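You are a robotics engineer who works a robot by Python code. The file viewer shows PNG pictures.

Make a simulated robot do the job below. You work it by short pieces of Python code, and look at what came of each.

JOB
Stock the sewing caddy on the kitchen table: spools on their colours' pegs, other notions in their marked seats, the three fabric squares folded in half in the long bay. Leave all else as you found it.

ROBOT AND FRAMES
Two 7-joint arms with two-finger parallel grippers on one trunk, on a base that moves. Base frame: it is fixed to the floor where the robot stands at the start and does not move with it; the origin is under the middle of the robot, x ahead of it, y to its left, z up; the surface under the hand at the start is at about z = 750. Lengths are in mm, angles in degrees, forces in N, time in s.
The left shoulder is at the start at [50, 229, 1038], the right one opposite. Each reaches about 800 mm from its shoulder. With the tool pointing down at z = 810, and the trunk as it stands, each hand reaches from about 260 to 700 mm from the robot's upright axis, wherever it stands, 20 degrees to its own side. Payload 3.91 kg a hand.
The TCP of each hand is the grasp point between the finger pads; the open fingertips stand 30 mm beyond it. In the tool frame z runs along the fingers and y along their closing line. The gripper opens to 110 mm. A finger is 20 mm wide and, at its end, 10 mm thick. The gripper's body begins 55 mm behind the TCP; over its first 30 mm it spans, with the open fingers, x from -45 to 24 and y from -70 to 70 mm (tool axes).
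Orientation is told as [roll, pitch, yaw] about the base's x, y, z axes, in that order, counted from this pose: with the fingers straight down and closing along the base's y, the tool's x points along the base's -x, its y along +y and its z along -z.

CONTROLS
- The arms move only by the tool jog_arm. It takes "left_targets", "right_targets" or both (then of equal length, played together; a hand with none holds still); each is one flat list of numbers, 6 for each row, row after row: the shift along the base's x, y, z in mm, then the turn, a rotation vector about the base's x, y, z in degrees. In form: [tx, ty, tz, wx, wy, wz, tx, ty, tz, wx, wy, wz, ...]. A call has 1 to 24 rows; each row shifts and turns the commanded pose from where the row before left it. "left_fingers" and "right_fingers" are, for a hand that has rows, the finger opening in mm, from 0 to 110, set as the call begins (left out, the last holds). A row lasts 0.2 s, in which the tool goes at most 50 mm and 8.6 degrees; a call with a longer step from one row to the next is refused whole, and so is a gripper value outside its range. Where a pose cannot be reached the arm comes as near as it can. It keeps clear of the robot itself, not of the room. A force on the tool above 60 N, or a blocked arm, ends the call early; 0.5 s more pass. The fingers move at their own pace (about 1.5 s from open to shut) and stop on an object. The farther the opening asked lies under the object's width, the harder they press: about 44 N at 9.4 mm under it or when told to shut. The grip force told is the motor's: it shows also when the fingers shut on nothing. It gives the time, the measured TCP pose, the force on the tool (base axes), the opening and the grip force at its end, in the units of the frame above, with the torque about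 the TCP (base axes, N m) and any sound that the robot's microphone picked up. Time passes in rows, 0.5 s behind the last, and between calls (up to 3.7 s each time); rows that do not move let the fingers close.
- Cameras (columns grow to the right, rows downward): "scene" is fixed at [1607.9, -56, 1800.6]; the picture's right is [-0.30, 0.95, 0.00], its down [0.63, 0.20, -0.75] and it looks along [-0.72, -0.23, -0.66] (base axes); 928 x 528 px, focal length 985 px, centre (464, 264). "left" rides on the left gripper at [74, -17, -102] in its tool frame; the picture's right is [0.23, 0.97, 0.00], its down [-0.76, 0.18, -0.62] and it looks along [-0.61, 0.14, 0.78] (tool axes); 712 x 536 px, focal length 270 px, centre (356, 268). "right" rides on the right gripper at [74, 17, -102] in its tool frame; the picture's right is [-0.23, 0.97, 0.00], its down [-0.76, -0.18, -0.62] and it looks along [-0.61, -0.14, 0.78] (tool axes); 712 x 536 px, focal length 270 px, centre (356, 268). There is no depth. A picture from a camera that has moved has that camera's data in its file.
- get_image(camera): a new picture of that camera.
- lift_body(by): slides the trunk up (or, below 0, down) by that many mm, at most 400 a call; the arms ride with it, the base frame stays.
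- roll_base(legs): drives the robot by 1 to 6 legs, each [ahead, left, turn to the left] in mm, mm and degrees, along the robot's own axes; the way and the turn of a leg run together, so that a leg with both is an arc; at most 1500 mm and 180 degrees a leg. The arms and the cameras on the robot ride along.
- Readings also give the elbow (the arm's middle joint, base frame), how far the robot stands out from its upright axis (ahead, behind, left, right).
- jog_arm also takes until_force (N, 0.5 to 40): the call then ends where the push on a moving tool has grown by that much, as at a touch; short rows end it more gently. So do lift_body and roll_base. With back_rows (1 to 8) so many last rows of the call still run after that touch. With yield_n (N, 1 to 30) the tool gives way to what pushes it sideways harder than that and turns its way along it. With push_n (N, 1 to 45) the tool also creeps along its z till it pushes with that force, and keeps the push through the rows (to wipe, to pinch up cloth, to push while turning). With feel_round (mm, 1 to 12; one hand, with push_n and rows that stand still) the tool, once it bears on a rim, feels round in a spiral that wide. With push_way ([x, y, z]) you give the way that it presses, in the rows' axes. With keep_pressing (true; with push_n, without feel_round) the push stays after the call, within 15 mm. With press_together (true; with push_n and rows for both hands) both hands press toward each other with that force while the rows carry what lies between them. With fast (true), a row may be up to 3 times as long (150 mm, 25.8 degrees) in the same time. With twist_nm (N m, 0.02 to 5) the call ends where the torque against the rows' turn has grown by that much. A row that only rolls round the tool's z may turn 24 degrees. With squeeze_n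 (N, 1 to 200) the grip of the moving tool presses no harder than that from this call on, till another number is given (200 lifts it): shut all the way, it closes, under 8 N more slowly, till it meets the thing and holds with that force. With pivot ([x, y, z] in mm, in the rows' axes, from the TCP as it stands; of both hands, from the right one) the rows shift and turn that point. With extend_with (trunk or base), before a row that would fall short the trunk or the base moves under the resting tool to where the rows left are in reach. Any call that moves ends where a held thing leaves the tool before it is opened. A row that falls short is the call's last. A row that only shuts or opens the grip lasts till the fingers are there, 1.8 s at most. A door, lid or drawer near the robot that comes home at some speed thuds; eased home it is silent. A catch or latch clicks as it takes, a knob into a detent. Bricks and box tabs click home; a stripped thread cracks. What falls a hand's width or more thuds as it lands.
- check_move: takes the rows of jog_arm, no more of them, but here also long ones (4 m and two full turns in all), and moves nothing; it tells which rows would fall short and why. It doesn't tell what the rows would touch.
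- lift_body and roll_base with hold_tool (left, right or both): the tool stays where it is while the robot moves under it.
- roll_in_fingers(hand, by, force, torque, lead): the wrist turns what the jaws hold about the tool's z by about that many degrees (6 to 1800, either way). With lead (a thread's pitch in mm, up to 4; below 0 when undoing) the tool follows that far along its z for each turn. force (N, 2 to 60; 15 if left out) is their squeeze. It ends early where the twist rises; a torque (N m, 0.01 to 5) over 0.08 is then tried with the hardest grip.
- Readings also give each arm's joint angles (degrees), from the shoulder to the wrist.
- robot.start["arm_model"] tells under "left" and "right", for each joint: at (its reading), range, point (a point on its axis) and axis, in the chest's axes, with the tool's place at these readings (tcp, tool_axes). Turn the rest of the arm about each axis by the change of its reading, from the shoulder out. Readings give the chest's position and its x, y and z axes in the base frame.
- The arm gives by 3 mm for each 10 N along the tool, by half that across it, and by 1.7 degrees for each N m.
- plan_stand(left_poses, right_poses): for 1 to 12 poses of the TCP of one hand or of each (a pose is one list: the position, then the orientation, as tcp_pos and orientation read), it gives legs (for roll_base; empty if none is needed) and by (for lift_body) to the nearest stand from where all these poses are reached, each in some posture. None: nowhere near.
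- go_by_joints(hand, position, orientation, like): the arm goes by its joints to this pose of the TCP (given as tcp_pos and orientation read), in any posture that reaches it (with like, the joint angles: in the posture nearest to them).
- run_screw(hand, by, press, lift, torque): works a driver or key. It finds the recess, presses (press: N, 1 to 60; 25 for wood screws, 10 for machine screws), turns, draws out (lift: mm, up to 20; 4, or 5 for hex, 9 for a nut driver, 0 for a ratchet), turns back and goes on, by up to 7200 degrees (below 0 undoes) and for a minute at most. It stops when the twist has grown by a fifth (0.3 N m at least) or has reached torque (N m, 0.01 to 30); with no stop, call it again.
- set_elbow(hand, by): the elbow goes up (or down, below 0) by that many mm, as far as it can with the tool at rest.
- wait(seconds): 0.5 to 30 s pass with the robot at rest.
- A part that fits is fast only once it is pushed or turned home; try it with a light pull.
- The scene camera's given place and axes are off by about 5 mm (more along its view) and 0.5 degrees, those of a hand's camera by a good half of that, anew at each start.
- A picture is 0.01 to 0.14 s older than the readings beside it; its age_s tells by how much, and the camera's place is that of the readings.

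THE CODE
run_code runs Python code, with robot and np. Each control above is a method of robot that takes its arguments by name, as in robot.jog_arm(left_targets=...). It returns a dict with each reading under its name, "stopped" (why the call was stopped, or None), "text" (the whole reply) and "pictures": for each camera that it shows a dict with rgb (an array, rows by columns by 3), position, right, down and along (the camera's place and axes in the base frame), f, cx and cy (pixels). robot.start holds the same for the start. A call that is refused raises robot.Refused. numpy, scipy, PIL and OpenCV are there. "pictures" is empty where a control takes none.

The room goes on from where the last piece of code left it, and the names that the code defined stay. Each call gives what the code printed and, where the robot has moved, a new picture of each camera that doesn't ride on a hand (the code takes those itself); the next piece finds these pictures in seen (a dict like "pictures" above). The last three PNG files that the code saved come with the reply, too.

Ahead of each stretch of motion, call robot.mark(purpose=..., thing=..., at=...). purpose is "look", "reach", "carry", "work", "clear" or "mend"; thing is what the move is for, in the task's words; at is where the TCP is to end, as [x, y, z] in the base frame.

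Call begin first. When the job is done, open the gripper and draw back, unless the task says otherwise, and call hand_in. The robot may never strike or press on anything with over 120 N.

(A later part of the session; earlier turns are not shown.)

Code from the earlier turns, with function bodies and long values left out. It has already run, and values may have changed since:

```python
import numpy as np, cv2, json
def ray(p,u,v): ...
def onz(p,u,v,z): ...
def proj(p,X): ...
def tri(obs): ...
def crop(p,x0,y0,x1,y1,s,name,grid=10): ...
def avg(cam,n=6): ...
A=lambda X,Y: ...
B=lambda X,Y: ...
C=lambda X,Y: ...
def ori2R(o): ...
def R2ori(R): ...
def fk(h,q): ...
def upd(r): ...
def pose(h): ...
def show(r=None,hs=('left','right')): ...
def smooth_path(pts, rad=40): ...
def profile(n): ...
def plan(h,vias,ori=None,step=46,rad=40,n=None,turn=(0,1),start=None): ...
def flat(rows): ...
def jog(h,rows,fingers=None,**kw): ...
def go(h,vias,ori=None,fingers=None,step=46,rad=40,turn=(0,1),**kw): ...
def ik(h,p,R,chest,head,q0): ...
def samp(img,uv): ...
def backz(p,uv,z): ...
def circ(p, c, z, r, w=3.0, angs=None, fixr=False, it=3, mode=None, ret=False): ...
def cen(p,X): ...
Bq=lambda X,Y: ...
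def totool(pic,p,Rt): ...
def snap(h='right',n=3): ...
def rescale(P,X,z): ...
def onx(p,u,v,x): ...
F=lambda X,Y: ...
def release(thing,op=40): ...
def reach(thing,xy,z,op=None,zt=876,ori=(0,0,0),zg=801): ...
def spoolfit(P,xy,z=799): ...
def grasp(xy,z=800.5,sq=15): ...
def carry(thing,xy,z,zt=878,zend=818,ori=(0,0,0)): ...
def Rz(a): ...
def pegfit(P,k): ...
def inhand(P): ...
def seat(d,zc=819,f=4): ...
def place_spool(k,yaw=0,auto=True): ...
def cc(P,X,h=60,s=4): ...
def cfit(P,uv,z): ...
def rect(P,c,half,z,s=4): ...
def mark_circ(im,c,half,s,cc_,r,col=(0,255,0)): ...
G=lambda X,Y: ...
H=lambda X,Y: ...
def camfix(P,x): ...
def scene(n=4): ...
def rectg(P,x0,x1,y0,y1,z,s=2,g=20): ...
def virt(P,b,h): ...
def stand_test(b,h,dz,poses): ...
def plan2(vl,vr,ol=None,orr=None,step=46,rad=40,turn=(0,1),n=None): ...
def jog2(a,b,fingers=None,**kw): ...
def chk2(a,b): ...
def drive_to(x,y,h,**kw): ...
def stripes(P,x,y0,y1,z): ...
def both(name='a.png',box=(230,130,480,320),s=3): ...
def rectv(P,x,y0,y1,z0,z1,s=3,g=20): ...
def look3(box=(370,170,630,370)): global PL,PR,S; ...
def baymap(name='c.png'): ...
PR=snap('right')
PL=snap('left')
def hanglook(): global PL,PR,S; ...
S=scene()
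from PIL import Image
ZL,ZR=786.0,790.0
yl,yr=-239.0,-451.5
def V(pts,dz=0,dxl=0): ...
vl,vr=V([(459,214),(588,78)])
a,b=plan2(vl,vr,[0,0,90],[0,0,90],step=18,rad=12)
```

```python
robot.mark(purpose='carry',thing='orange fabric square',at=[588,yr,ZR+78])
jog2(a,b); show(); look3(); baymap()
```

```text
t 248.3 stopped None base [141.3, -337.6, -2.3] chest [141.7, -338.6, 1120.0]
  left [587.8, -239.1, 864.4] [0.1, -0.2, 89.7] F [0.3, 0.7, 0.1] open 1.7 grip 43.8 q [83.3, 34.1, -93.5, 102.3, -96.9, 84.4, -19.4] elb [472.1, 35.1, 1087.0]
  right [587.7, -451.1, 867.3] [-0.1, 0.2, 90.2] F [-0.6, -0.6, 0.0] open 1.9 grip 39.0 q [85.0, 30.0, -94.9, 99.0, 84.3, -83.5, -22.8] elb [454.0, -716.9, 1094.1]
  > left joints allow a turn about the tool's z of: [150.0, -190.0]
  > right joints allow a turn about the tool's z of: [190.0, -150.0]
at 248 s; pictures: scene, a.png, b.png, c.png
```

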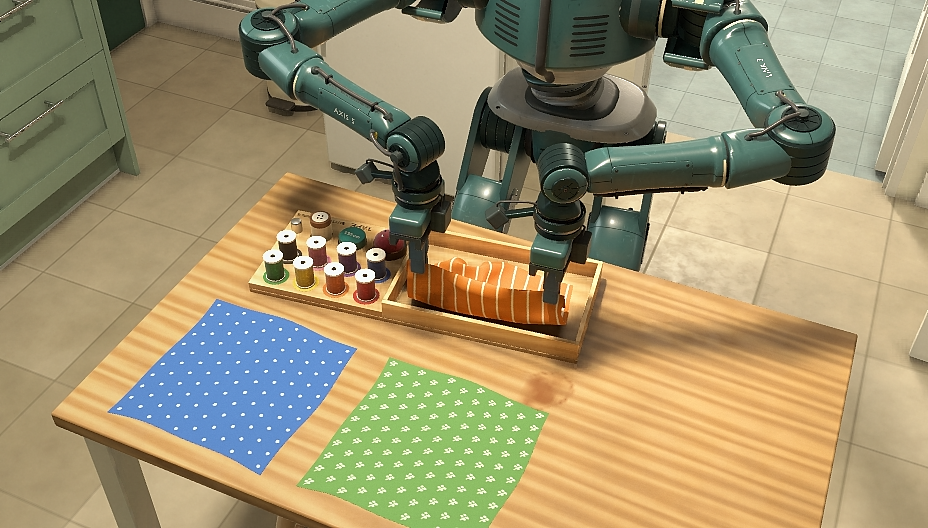

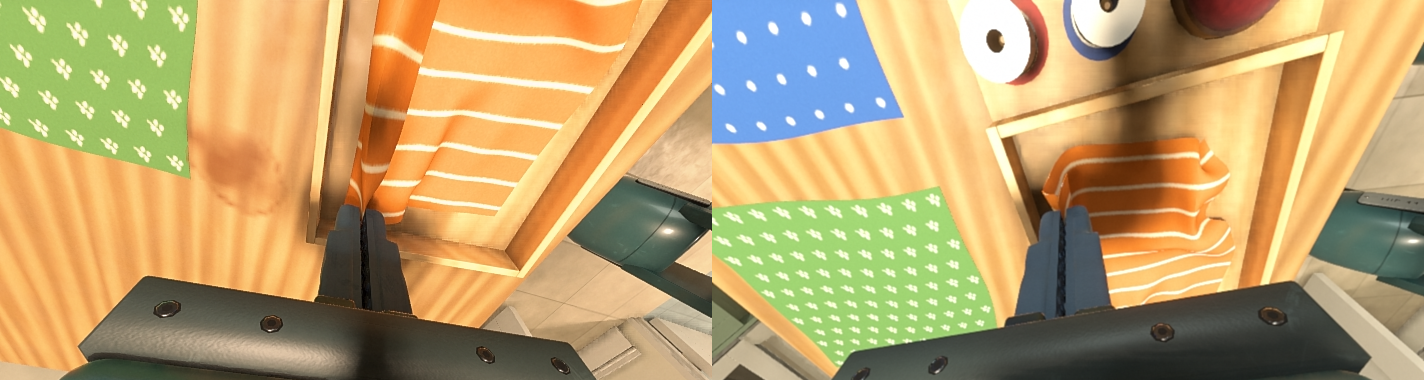

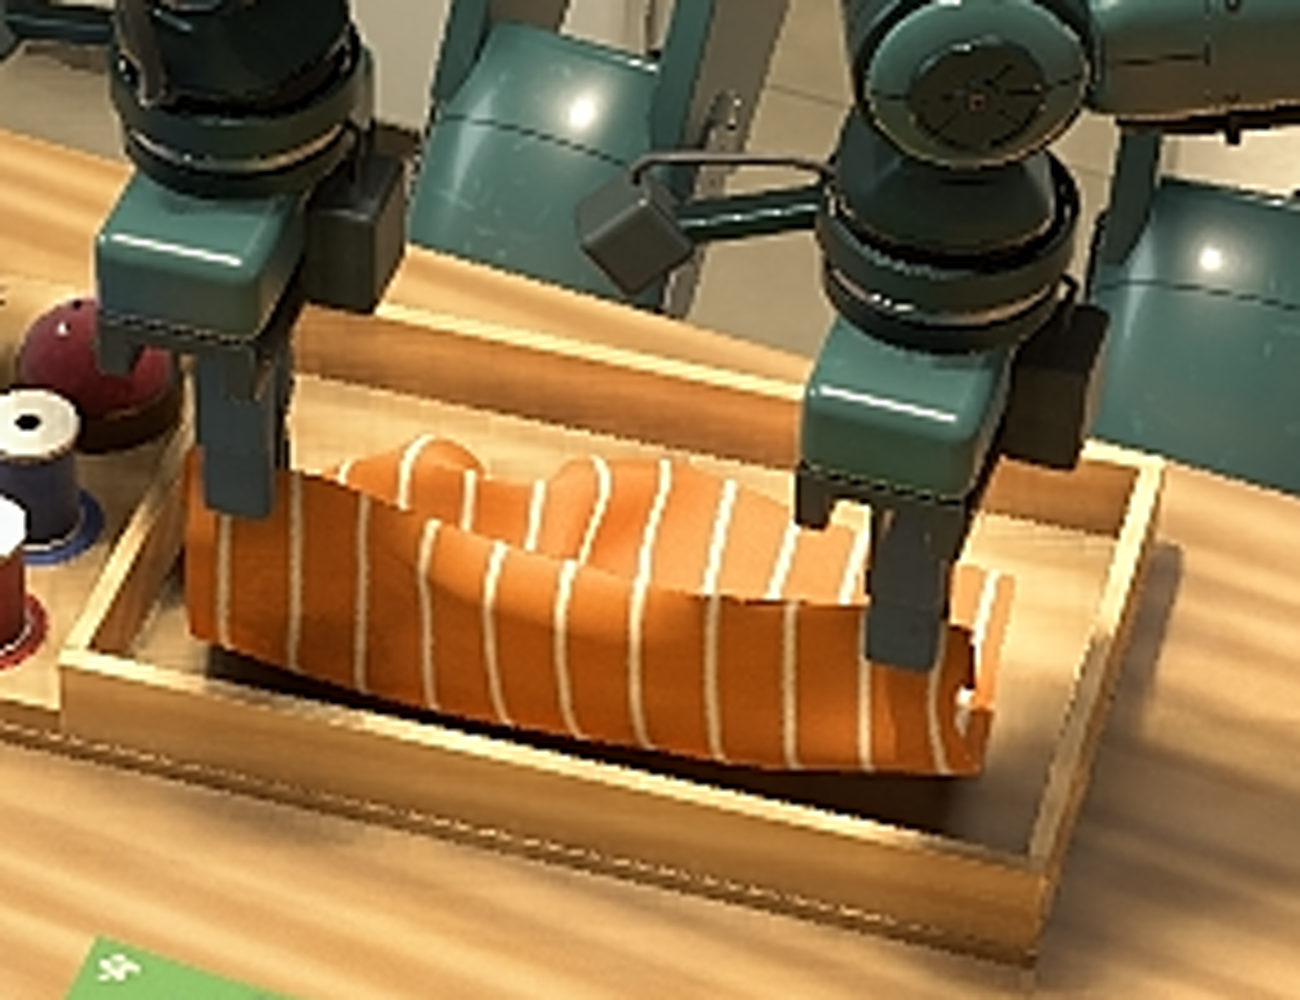

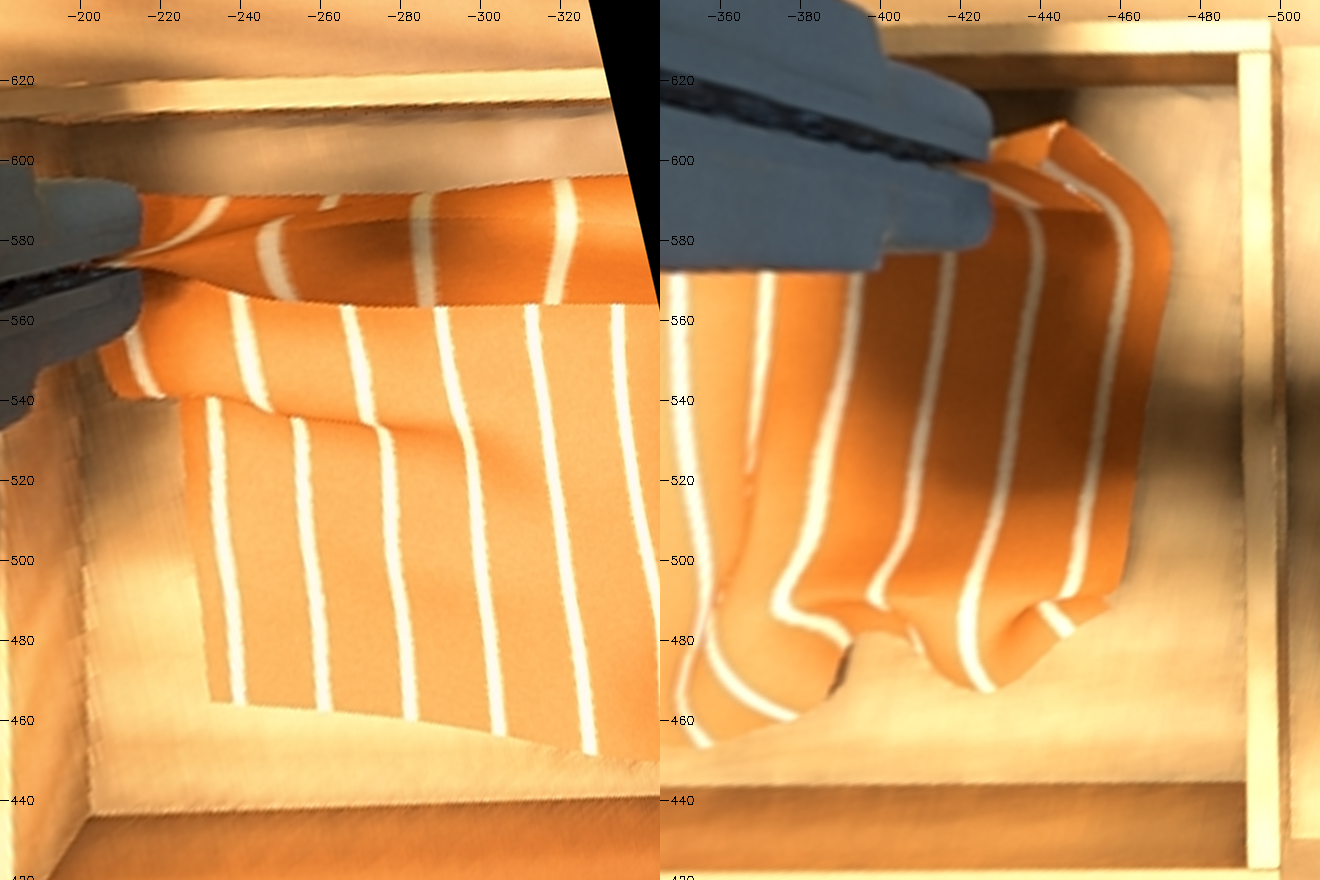

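```python
crop(PR,310,110,560,320,5,'a.png',0)
crop(PL,330,0,660,250,4,'b.png',0)
crop(S,420,235,590,310,8,'c.png',0)
```

```text
at 248 s; pictures: a.png, b.png, c.png
```

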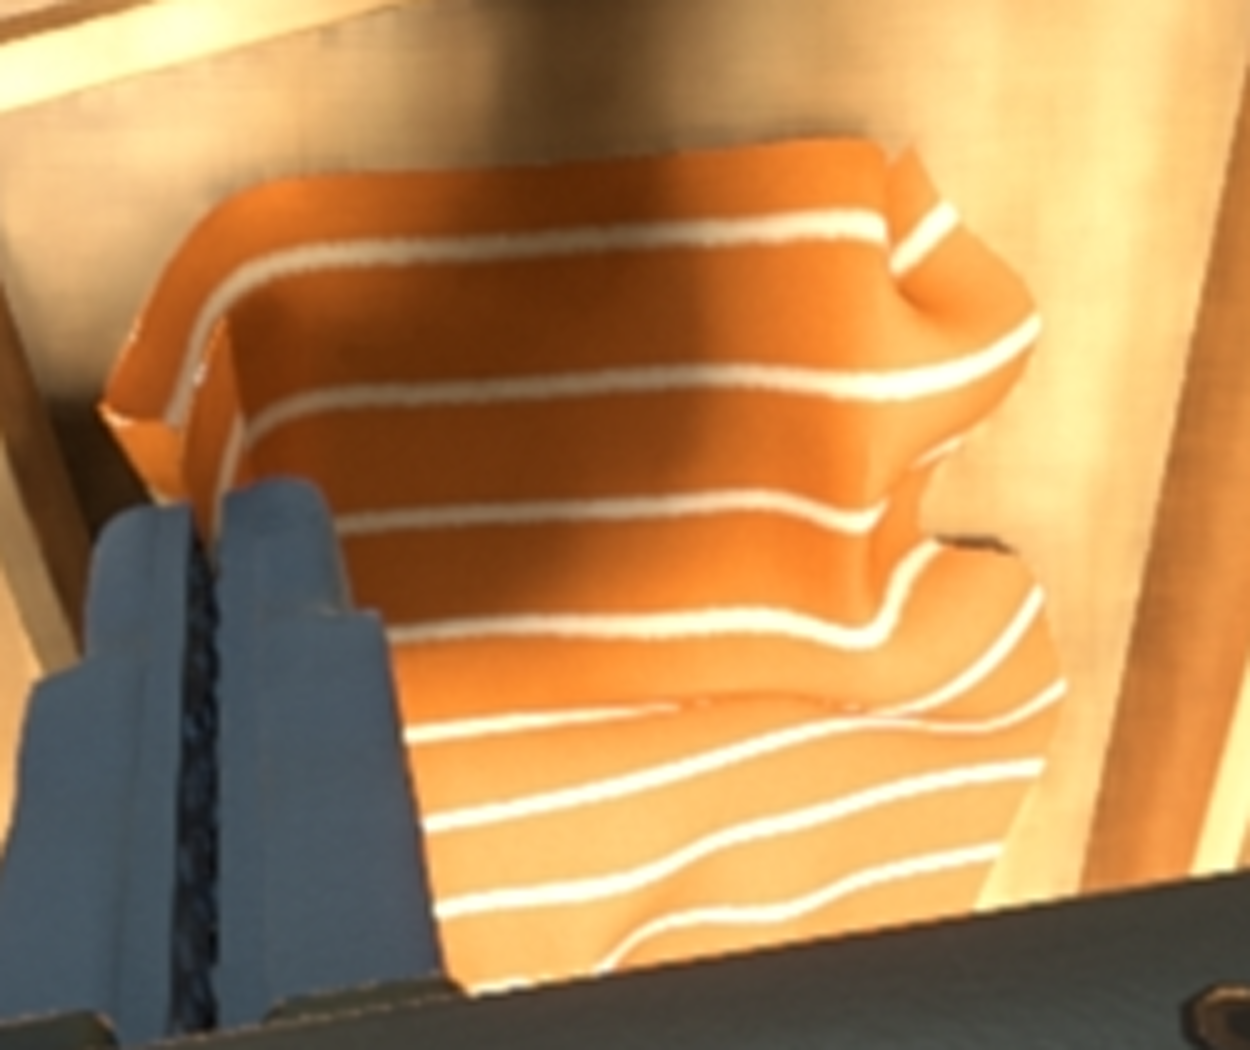

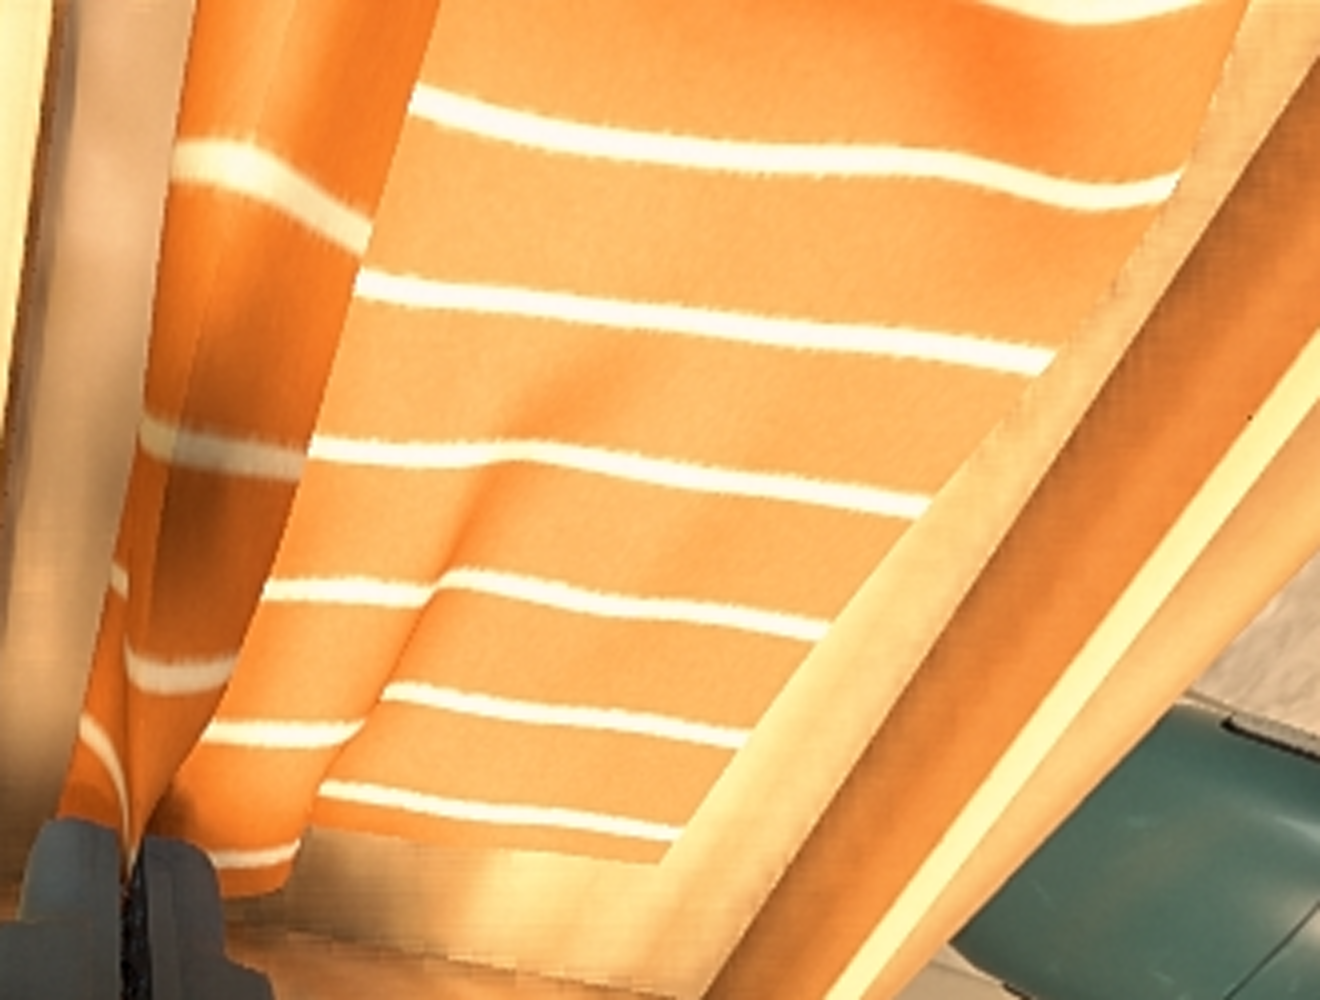

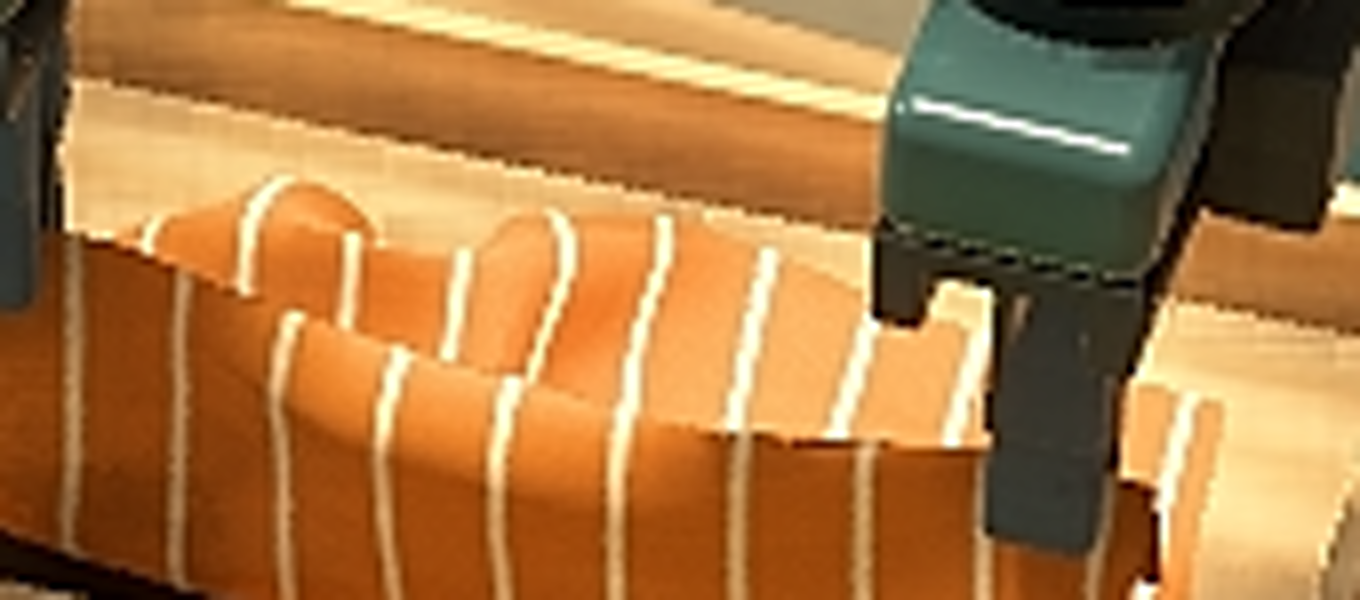

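```python
vl,vr=V([(520,190),(455,255),(412,245),(408,208)])
a,b=plan2(vl,vr,[0,0,90],[0,0,90],step=28,rad=25)
print(len(a)); print(chk2(a,b))
```

```text
13
every row is in reach
at 248 s; pictures: scene
```

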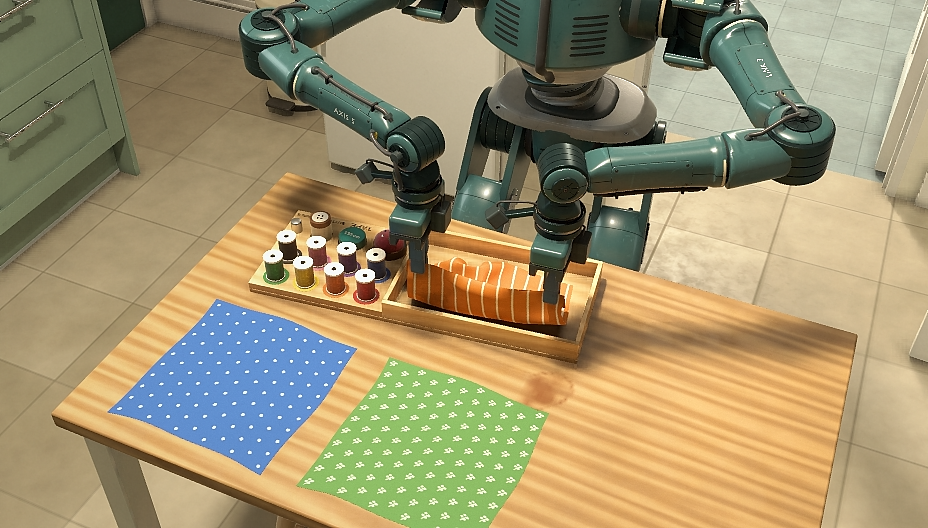

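```python
vl,vr=V([(520,190),(455,255),(410,244)])
a,b=plan2(vl,vr,[0,0,90],[0,0,90],step=28,rad=25)
robot.mark(purpose='mend',thing='orange fabric square',at=[410,yr,ZR+244])
jog2(a,b); show(); hanglook()
```

```text
t 251.2 stopped None base [141.3, -337.6, -2.3] chest [141.6, -338.6, 1118.9]
  left [409.3, -238.8, 1029.9] [0.1, 0.1, 89.8] F [0.3, -1.1, -0.1] open 1.7 grip 44.3 q [103.6, 38.5, -78.5, 136.2, -68.1, 95.6, 12.0] elb [454.1, 56.1, 1181.9]
  right [409.5, -451.8, 1034.6] [0.3, 0.0, 89.6] F [-0.1, 0.9, -0.1] open 1.9 grip 39.3 q [104.1, 37.0, -78.9, 133.6, 112.0, -96.0, 7.1] elb [426.9, -750.0, 1186.2]
  > left joints allow a turn about the tool's z of: [190.0, -200.0]
  > right joints allow a turn about the tool's z of: [210.0, -180.0]
at 252 s; pictures: scene, a.png, b.png
```

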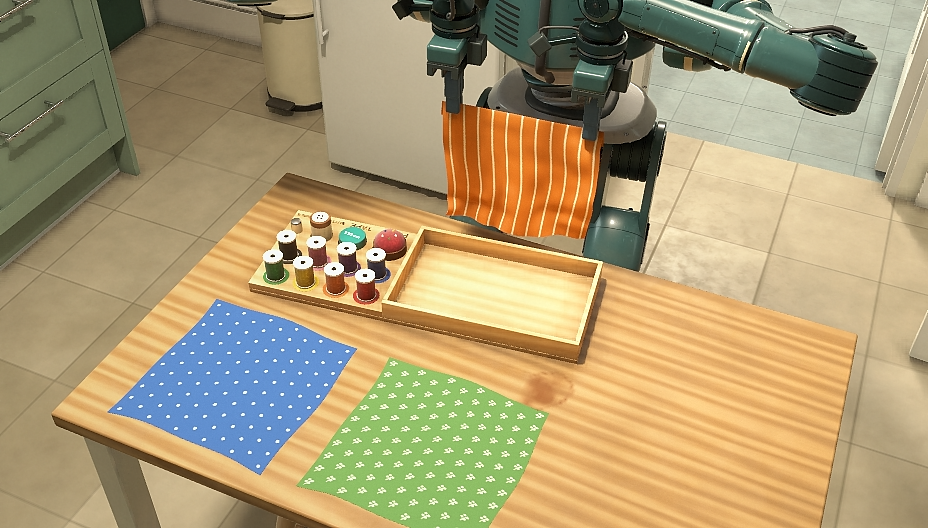

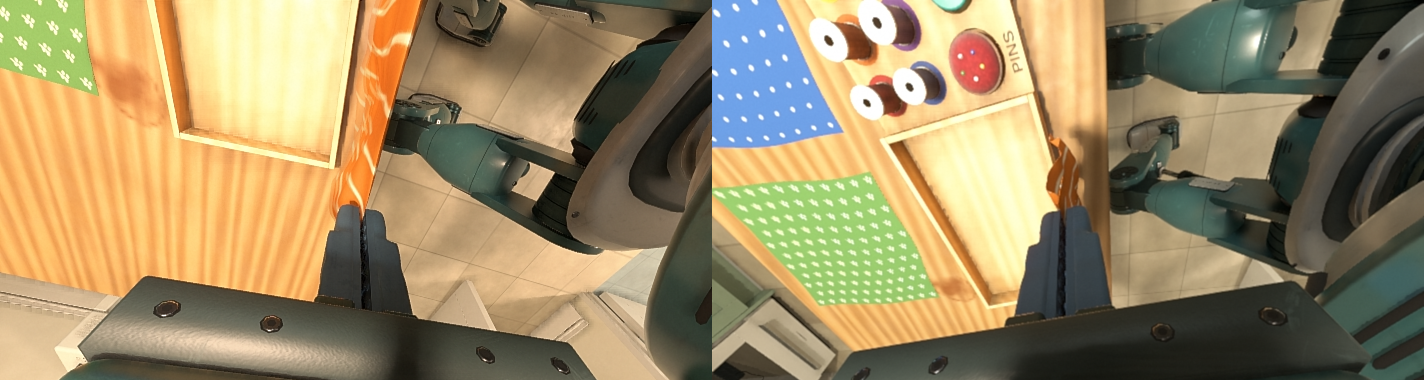

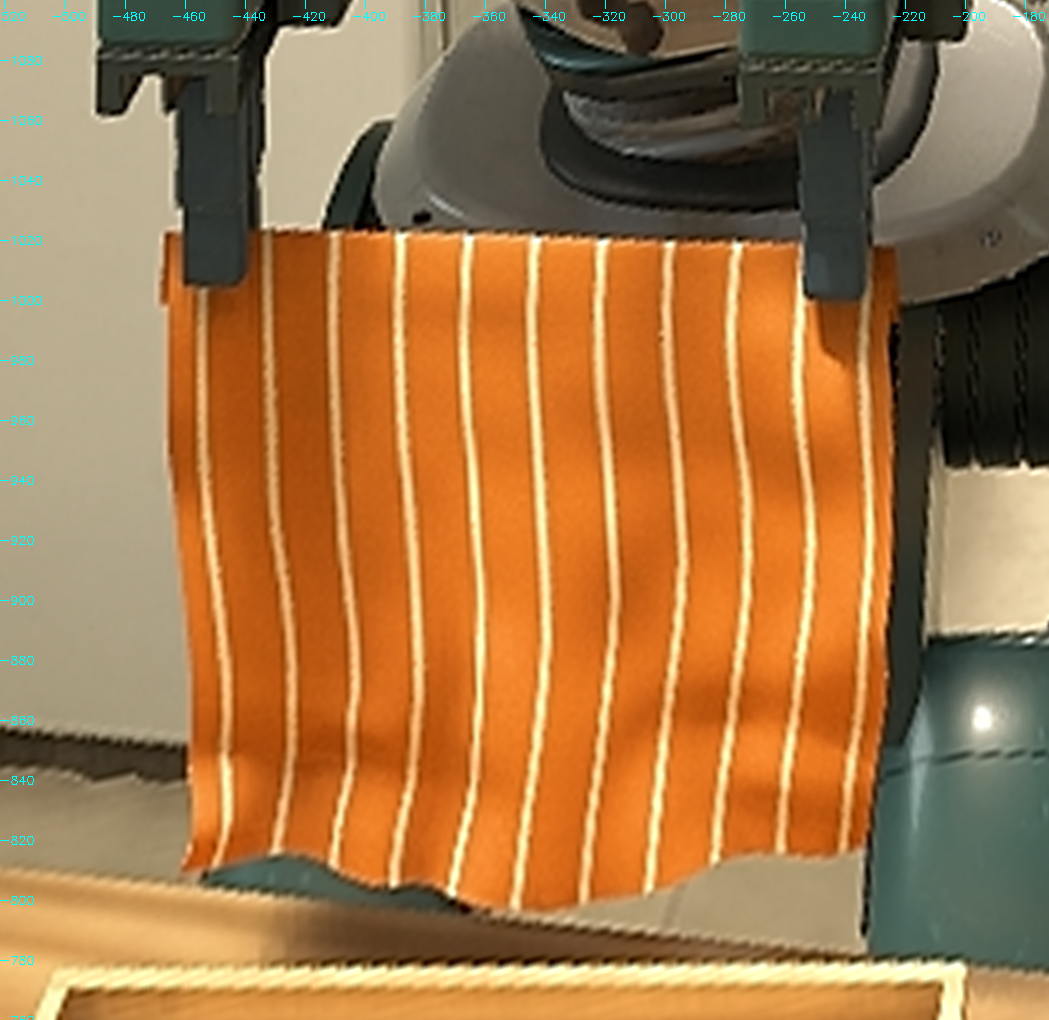

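```python
vl,vr=V([(408,203),(480,158),(540,114),(593,75)])
a,b=plan2(vl,vr,[0,0,90],[0,0,90],step=18,rad=15)
print(len(a),chk2(a,b))
robot.mark(purpose='carry',thing='orange fabric square',at=[593,yr,ZR+75])
jog2(a,b); show(); look3(); baymap()
```

```text
17 every row is in reach
t 256.1 stopped None base [141.3, -337.6, -2.3] chest [141.6, -338.6, 1119.4]
  left [593.5, -239.4, 860.6] [0.2, -0.2, 90.3] F [0.0, 0.2, -0.3] open 1.7 grip 43.9 q [84.2, 33.6, -95.1, 100.8, -96.2, 83.0, -19.7] elb [473.9, 33.0, 1090.1]
  right [593.1, -451.8, 864.7] [0.0, 0.2, 90.3] F [-0.4, -0.7, 0.1] open 1.9 grip 38.7 q [84.8, 29.6, -94.9, 97.6, 84.4, -83.4, -24.0] elb [455.2, -715.9, 1092.3]
  > left joints allow a turn about the tool's z of: [150.0, -190.0]
  > right joints allow a turn about the tool's z of: [200.0, -140.0]
at 256 s; pictures: scene, a.png, b.png, c.png
```

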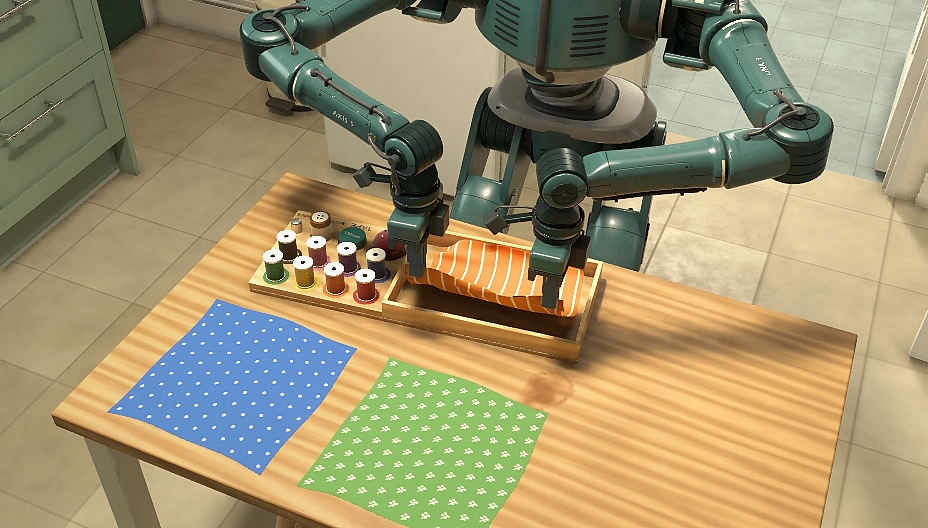

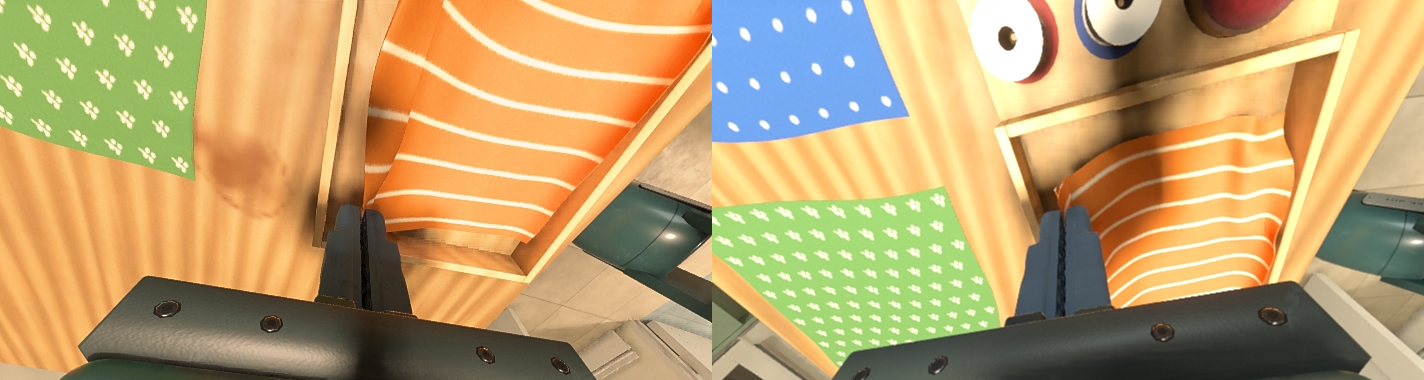

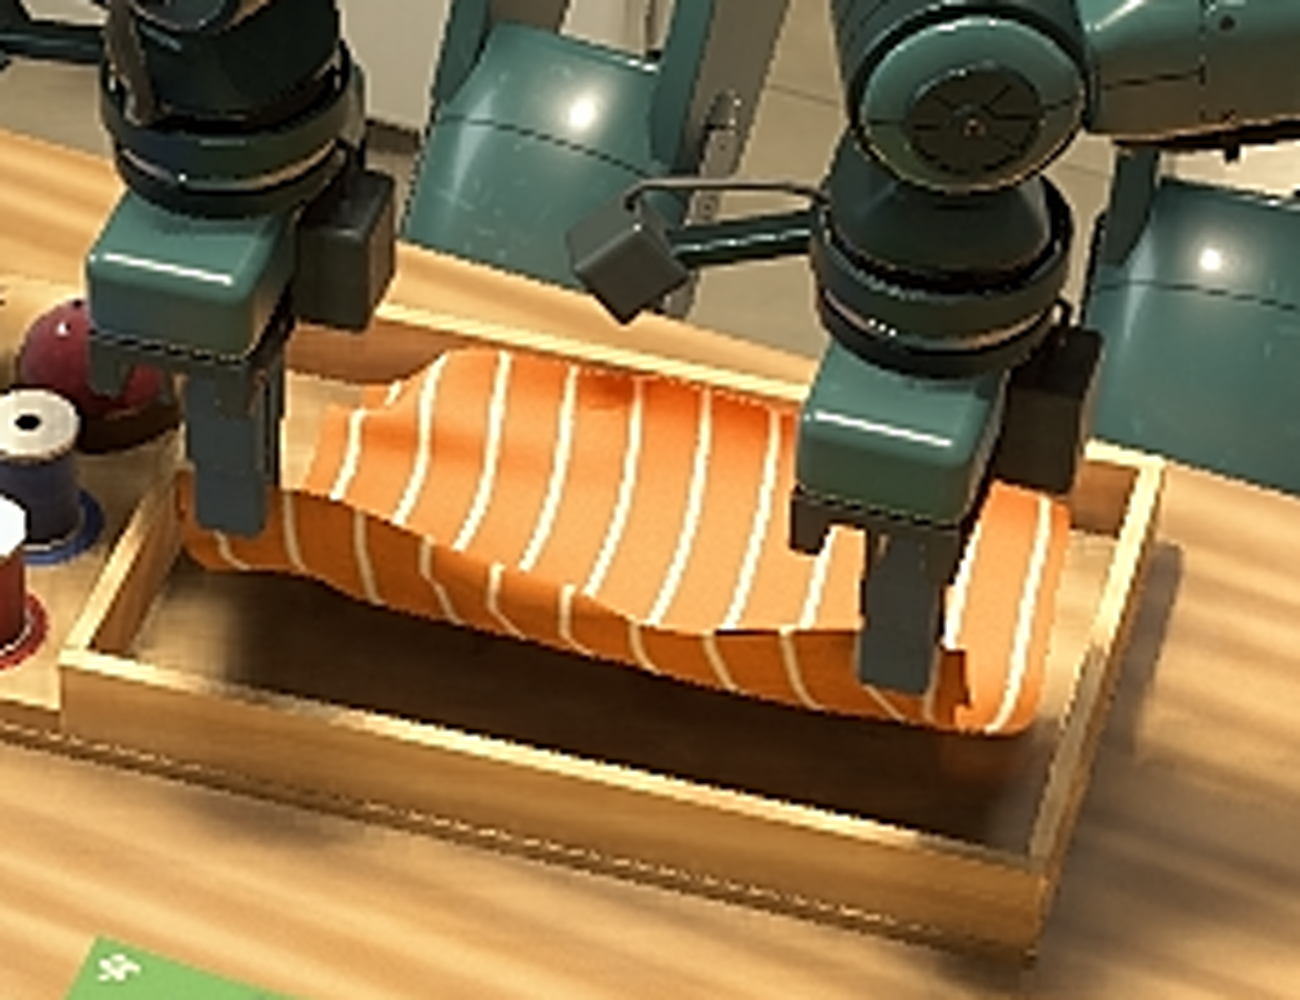

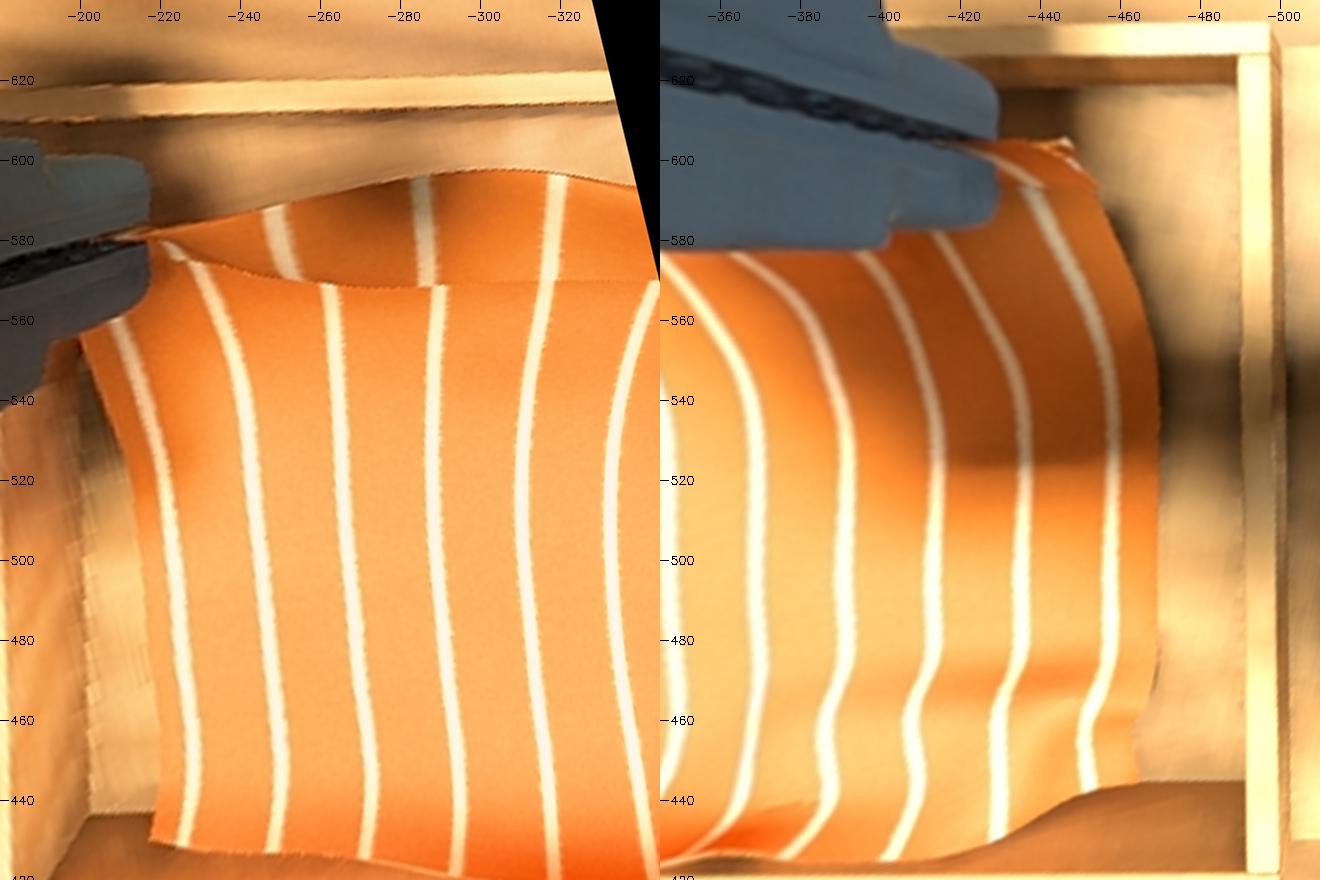

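```python
vl,vr=V([(606,104),(596,80)])
a,b=plan2(vl,vr,[0,0,90],[0,0,90],step=12,rad=2)
print(len(a),np.round(np.cumsum(a[:,:3],0),1))
a=np.array([[3,0,6,0,0,0],[5,0,11,0,0,0],[4,0,9,0,0,0],[1,0,3,0,0,0],[0,0,0,0,0,0],[-2,0,-6,0,0,0],[-4,0,-11,0,0,0],[-3,0,-8,0,0,0]],float)
robot.mark(purpose='work',thing='orange fabric square',at=[597,yr,ZR+79])
jog2(a,a); show(); look3(); baymap()
```

```text
7 [[ 1.5  0.   3.6]
 [ 4.6  0.1 10.8]
 [ 9.   0.3 21.1]
 [10.9  0.4 25.5]
 [ 6.6  0.4 15.2]
 [ 3.8  0.4  8.5]
 [ 2.5  0.4  5.4]]
t 258.3 stopped None base [141.3, -337.6, -2.3] chest [141.6, -338.6, 1120.0]
  left [597.2, -239.6, 865.1] [0.1, -0.2, 90.3] F [0.2, 0.4, 0.4] open 1.7 grip 44.2 q [84.4, 33.3, -94.6, 100.0, -95.9, 83.6, -20.2] elb [474.9, 32.1, 1091.9]
  right [597.6, -452.1, 868.8] [-0.1, 0.1, 90.3] F [-0.4, -0.9, 0.1] open 1.9 grip 39.2 q [85.3, 29.4, -94.9, 96.7, 84.9, -83.4, -24.7] elb [456.0, -714.9, 1095.8]
  > left joints allow a turn about the tool's z of: [150.0, -190.0]
  > right joints allow a turn about the tool's z of: [200.0, -140.0]
at 258 s; pictures: scene, a.png, b.png, c.png
```

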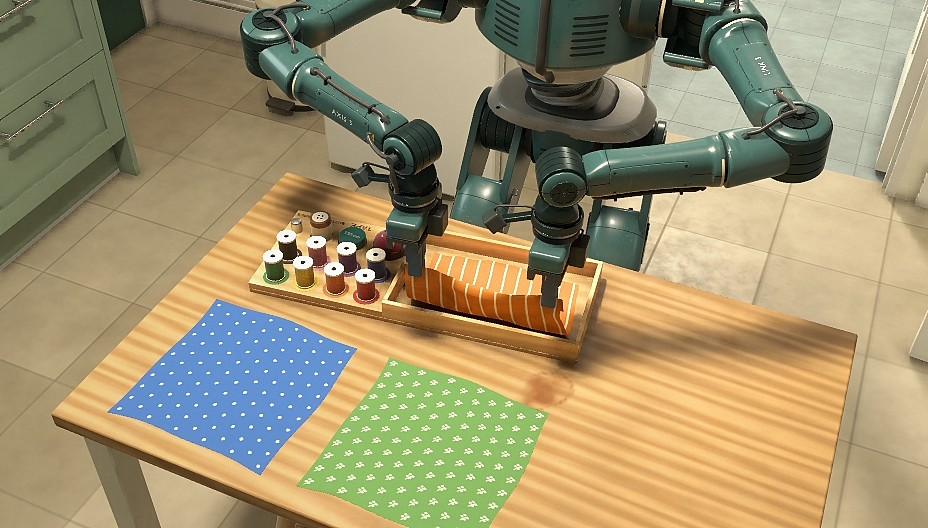

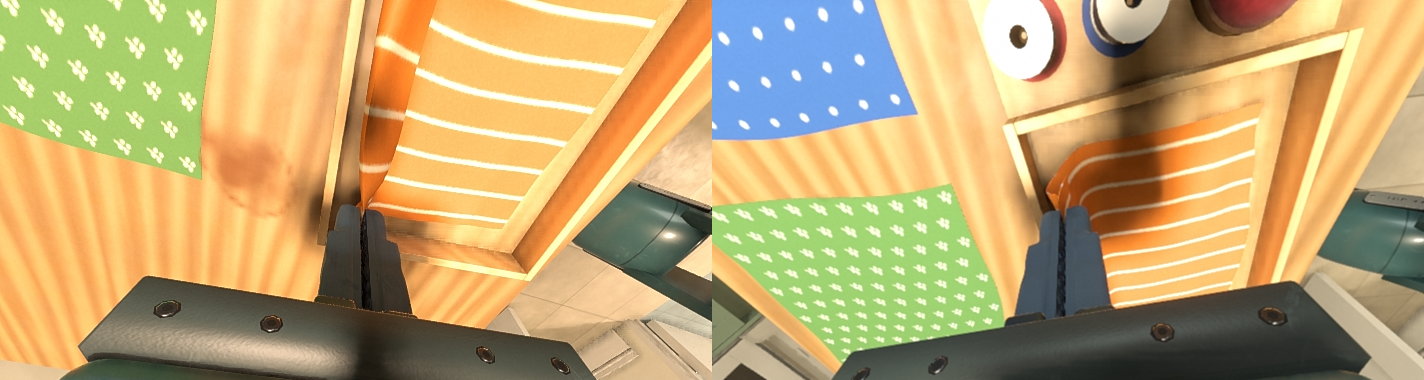

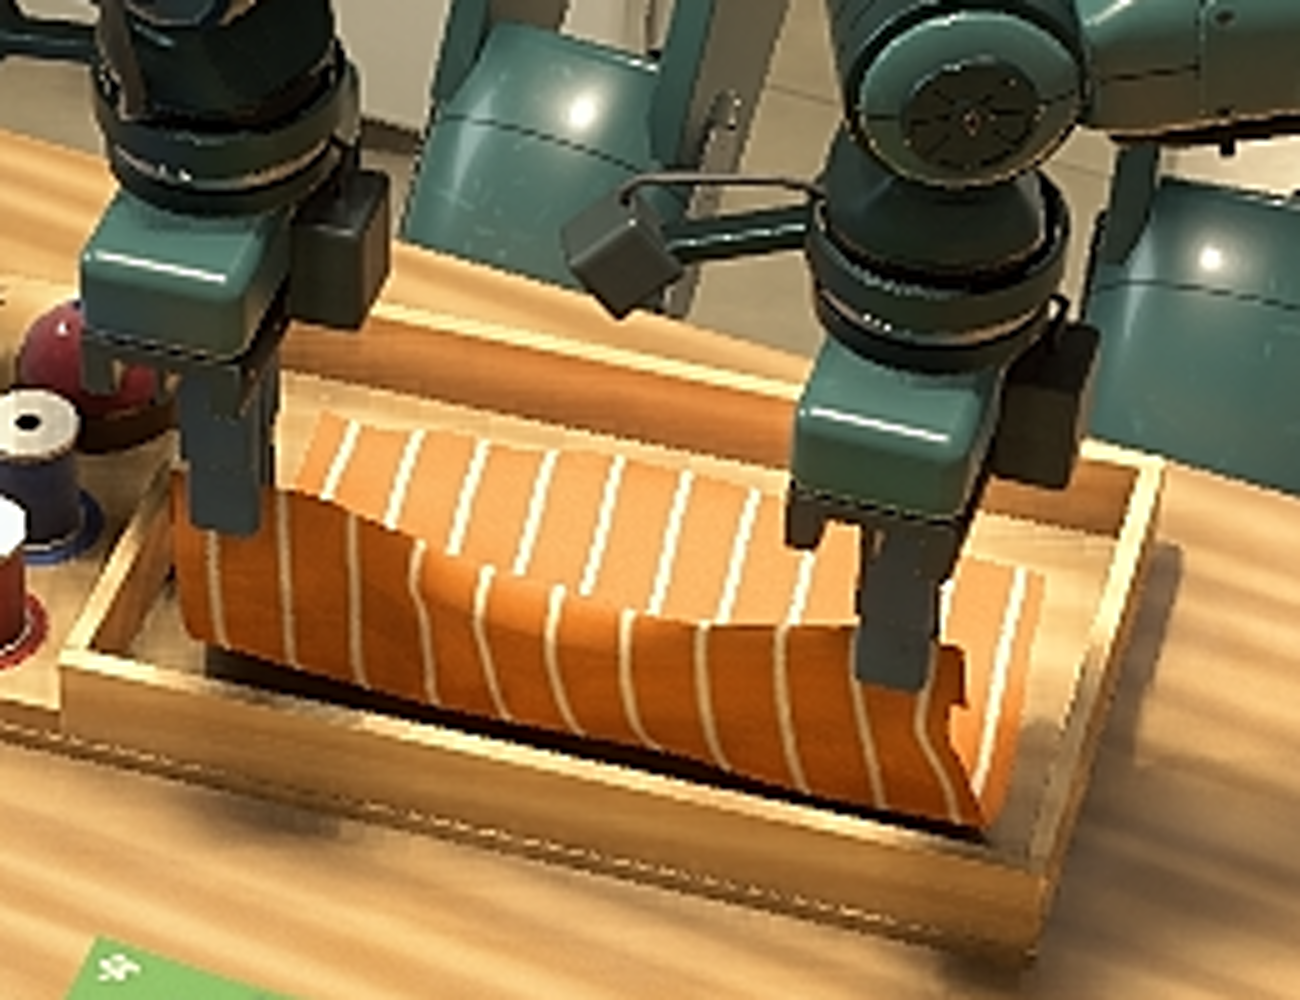

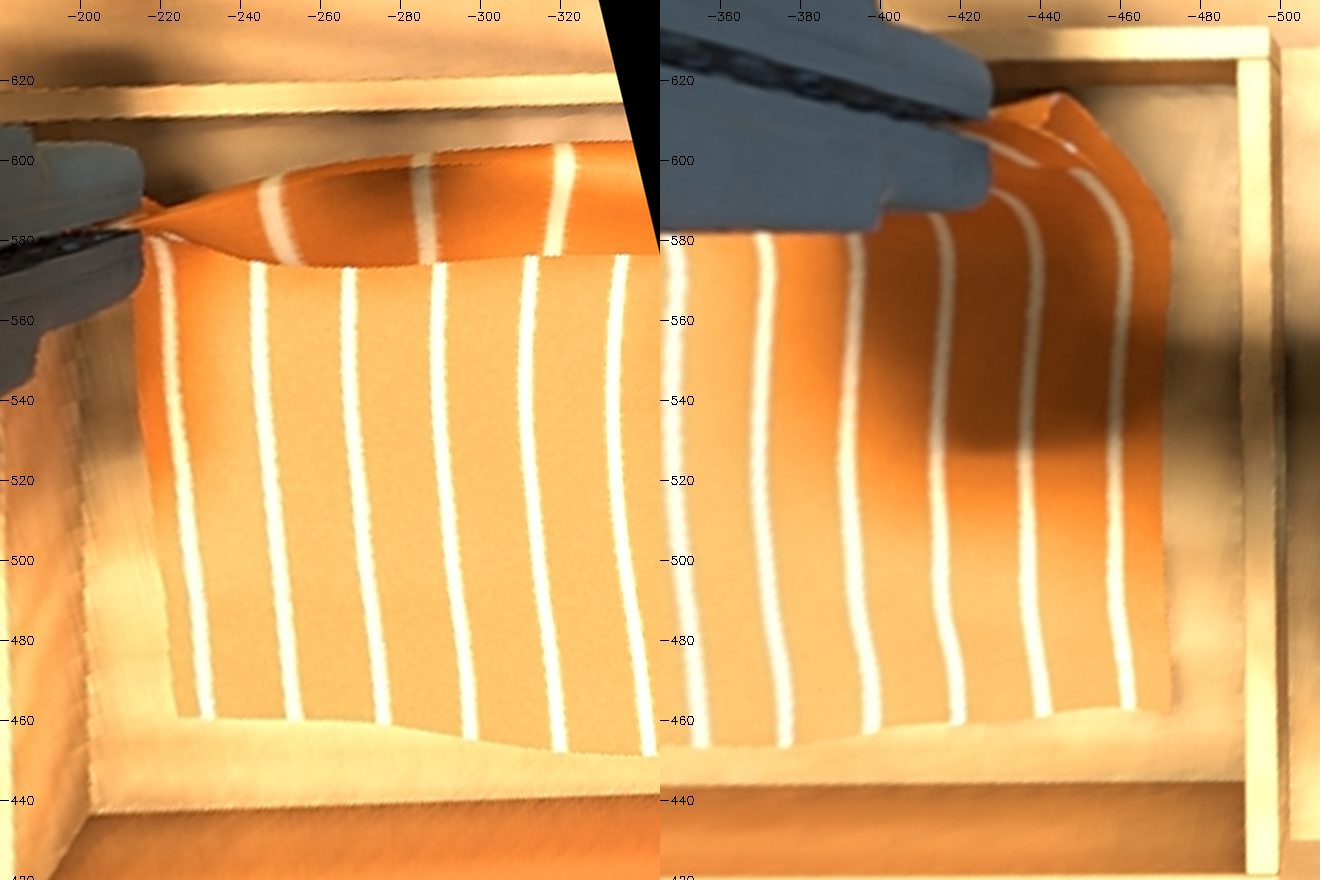

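```python
yl,yr=-240.0,-452.0
vl,vr=V([(552,62),(514,32),(508,18),(512,6)])
a,b=plan2(vl,vr,[0,0,90],[0,0,90],step=14,rad=10)
print(len(a),np.round(np.cumsum(a[:,:3],0)+pose('left')[0]-[0,0,ZL],1))
robot.mark(purpose='work',thing='orange fabric square',at=[512,yr,ZR+6])
jog2(a,b); show(); look3(); baymap()
```

```text
11 [[ 592.7 -239.6   77.4]
 [ 583.7 -239.7   74. ]
 [ 570.9 -239.8   69.1]
 [ 558.1 -239.9   64.2]
 [ 546.2 -240.    57.4]
 [ 535.4 -240.    48.9]
 [ 524.6 -240.    40.4]
 [ 514.6 -240.    31.1]
 [ 509.3 -240.    18.6]
 [ 510.7 -240.     9.9]
 [ 512.  -240.     6. ]]
t 261.1 stopped None base [141.3, -337.6, -2.3] chest [141.5, -338.4, 1119.4]
  left [511.9, -239.7, 791.5] [-0.1, 0.1, 90.1] F [0.1, 0.2, 0.2] open 1.7 grip 43.6 q [76.8, 36.5, -101.8, 114.5, -108.3, 76.8, -6.5] elb [460.0, 47.1, 1055.8]
  right [511.9, -452.0, 796.2] [0.1, -0.2, 90.0] F [-0.5, -0.7, 0.1] open 1.9 grip 38.7 q [77.6, 33.7, -101.4, 112.1, 73.4, -77.1, -11.0] elb [437.9, -734.9, 1058.0]
  > left joints allow a turn about the tool's z of: [170.0, -200.0]
  > right joints allow a turn about the tool's z of: [190.0, -160.0]
at 261 s; pictures: scene, a.png, b.png, c.png
```

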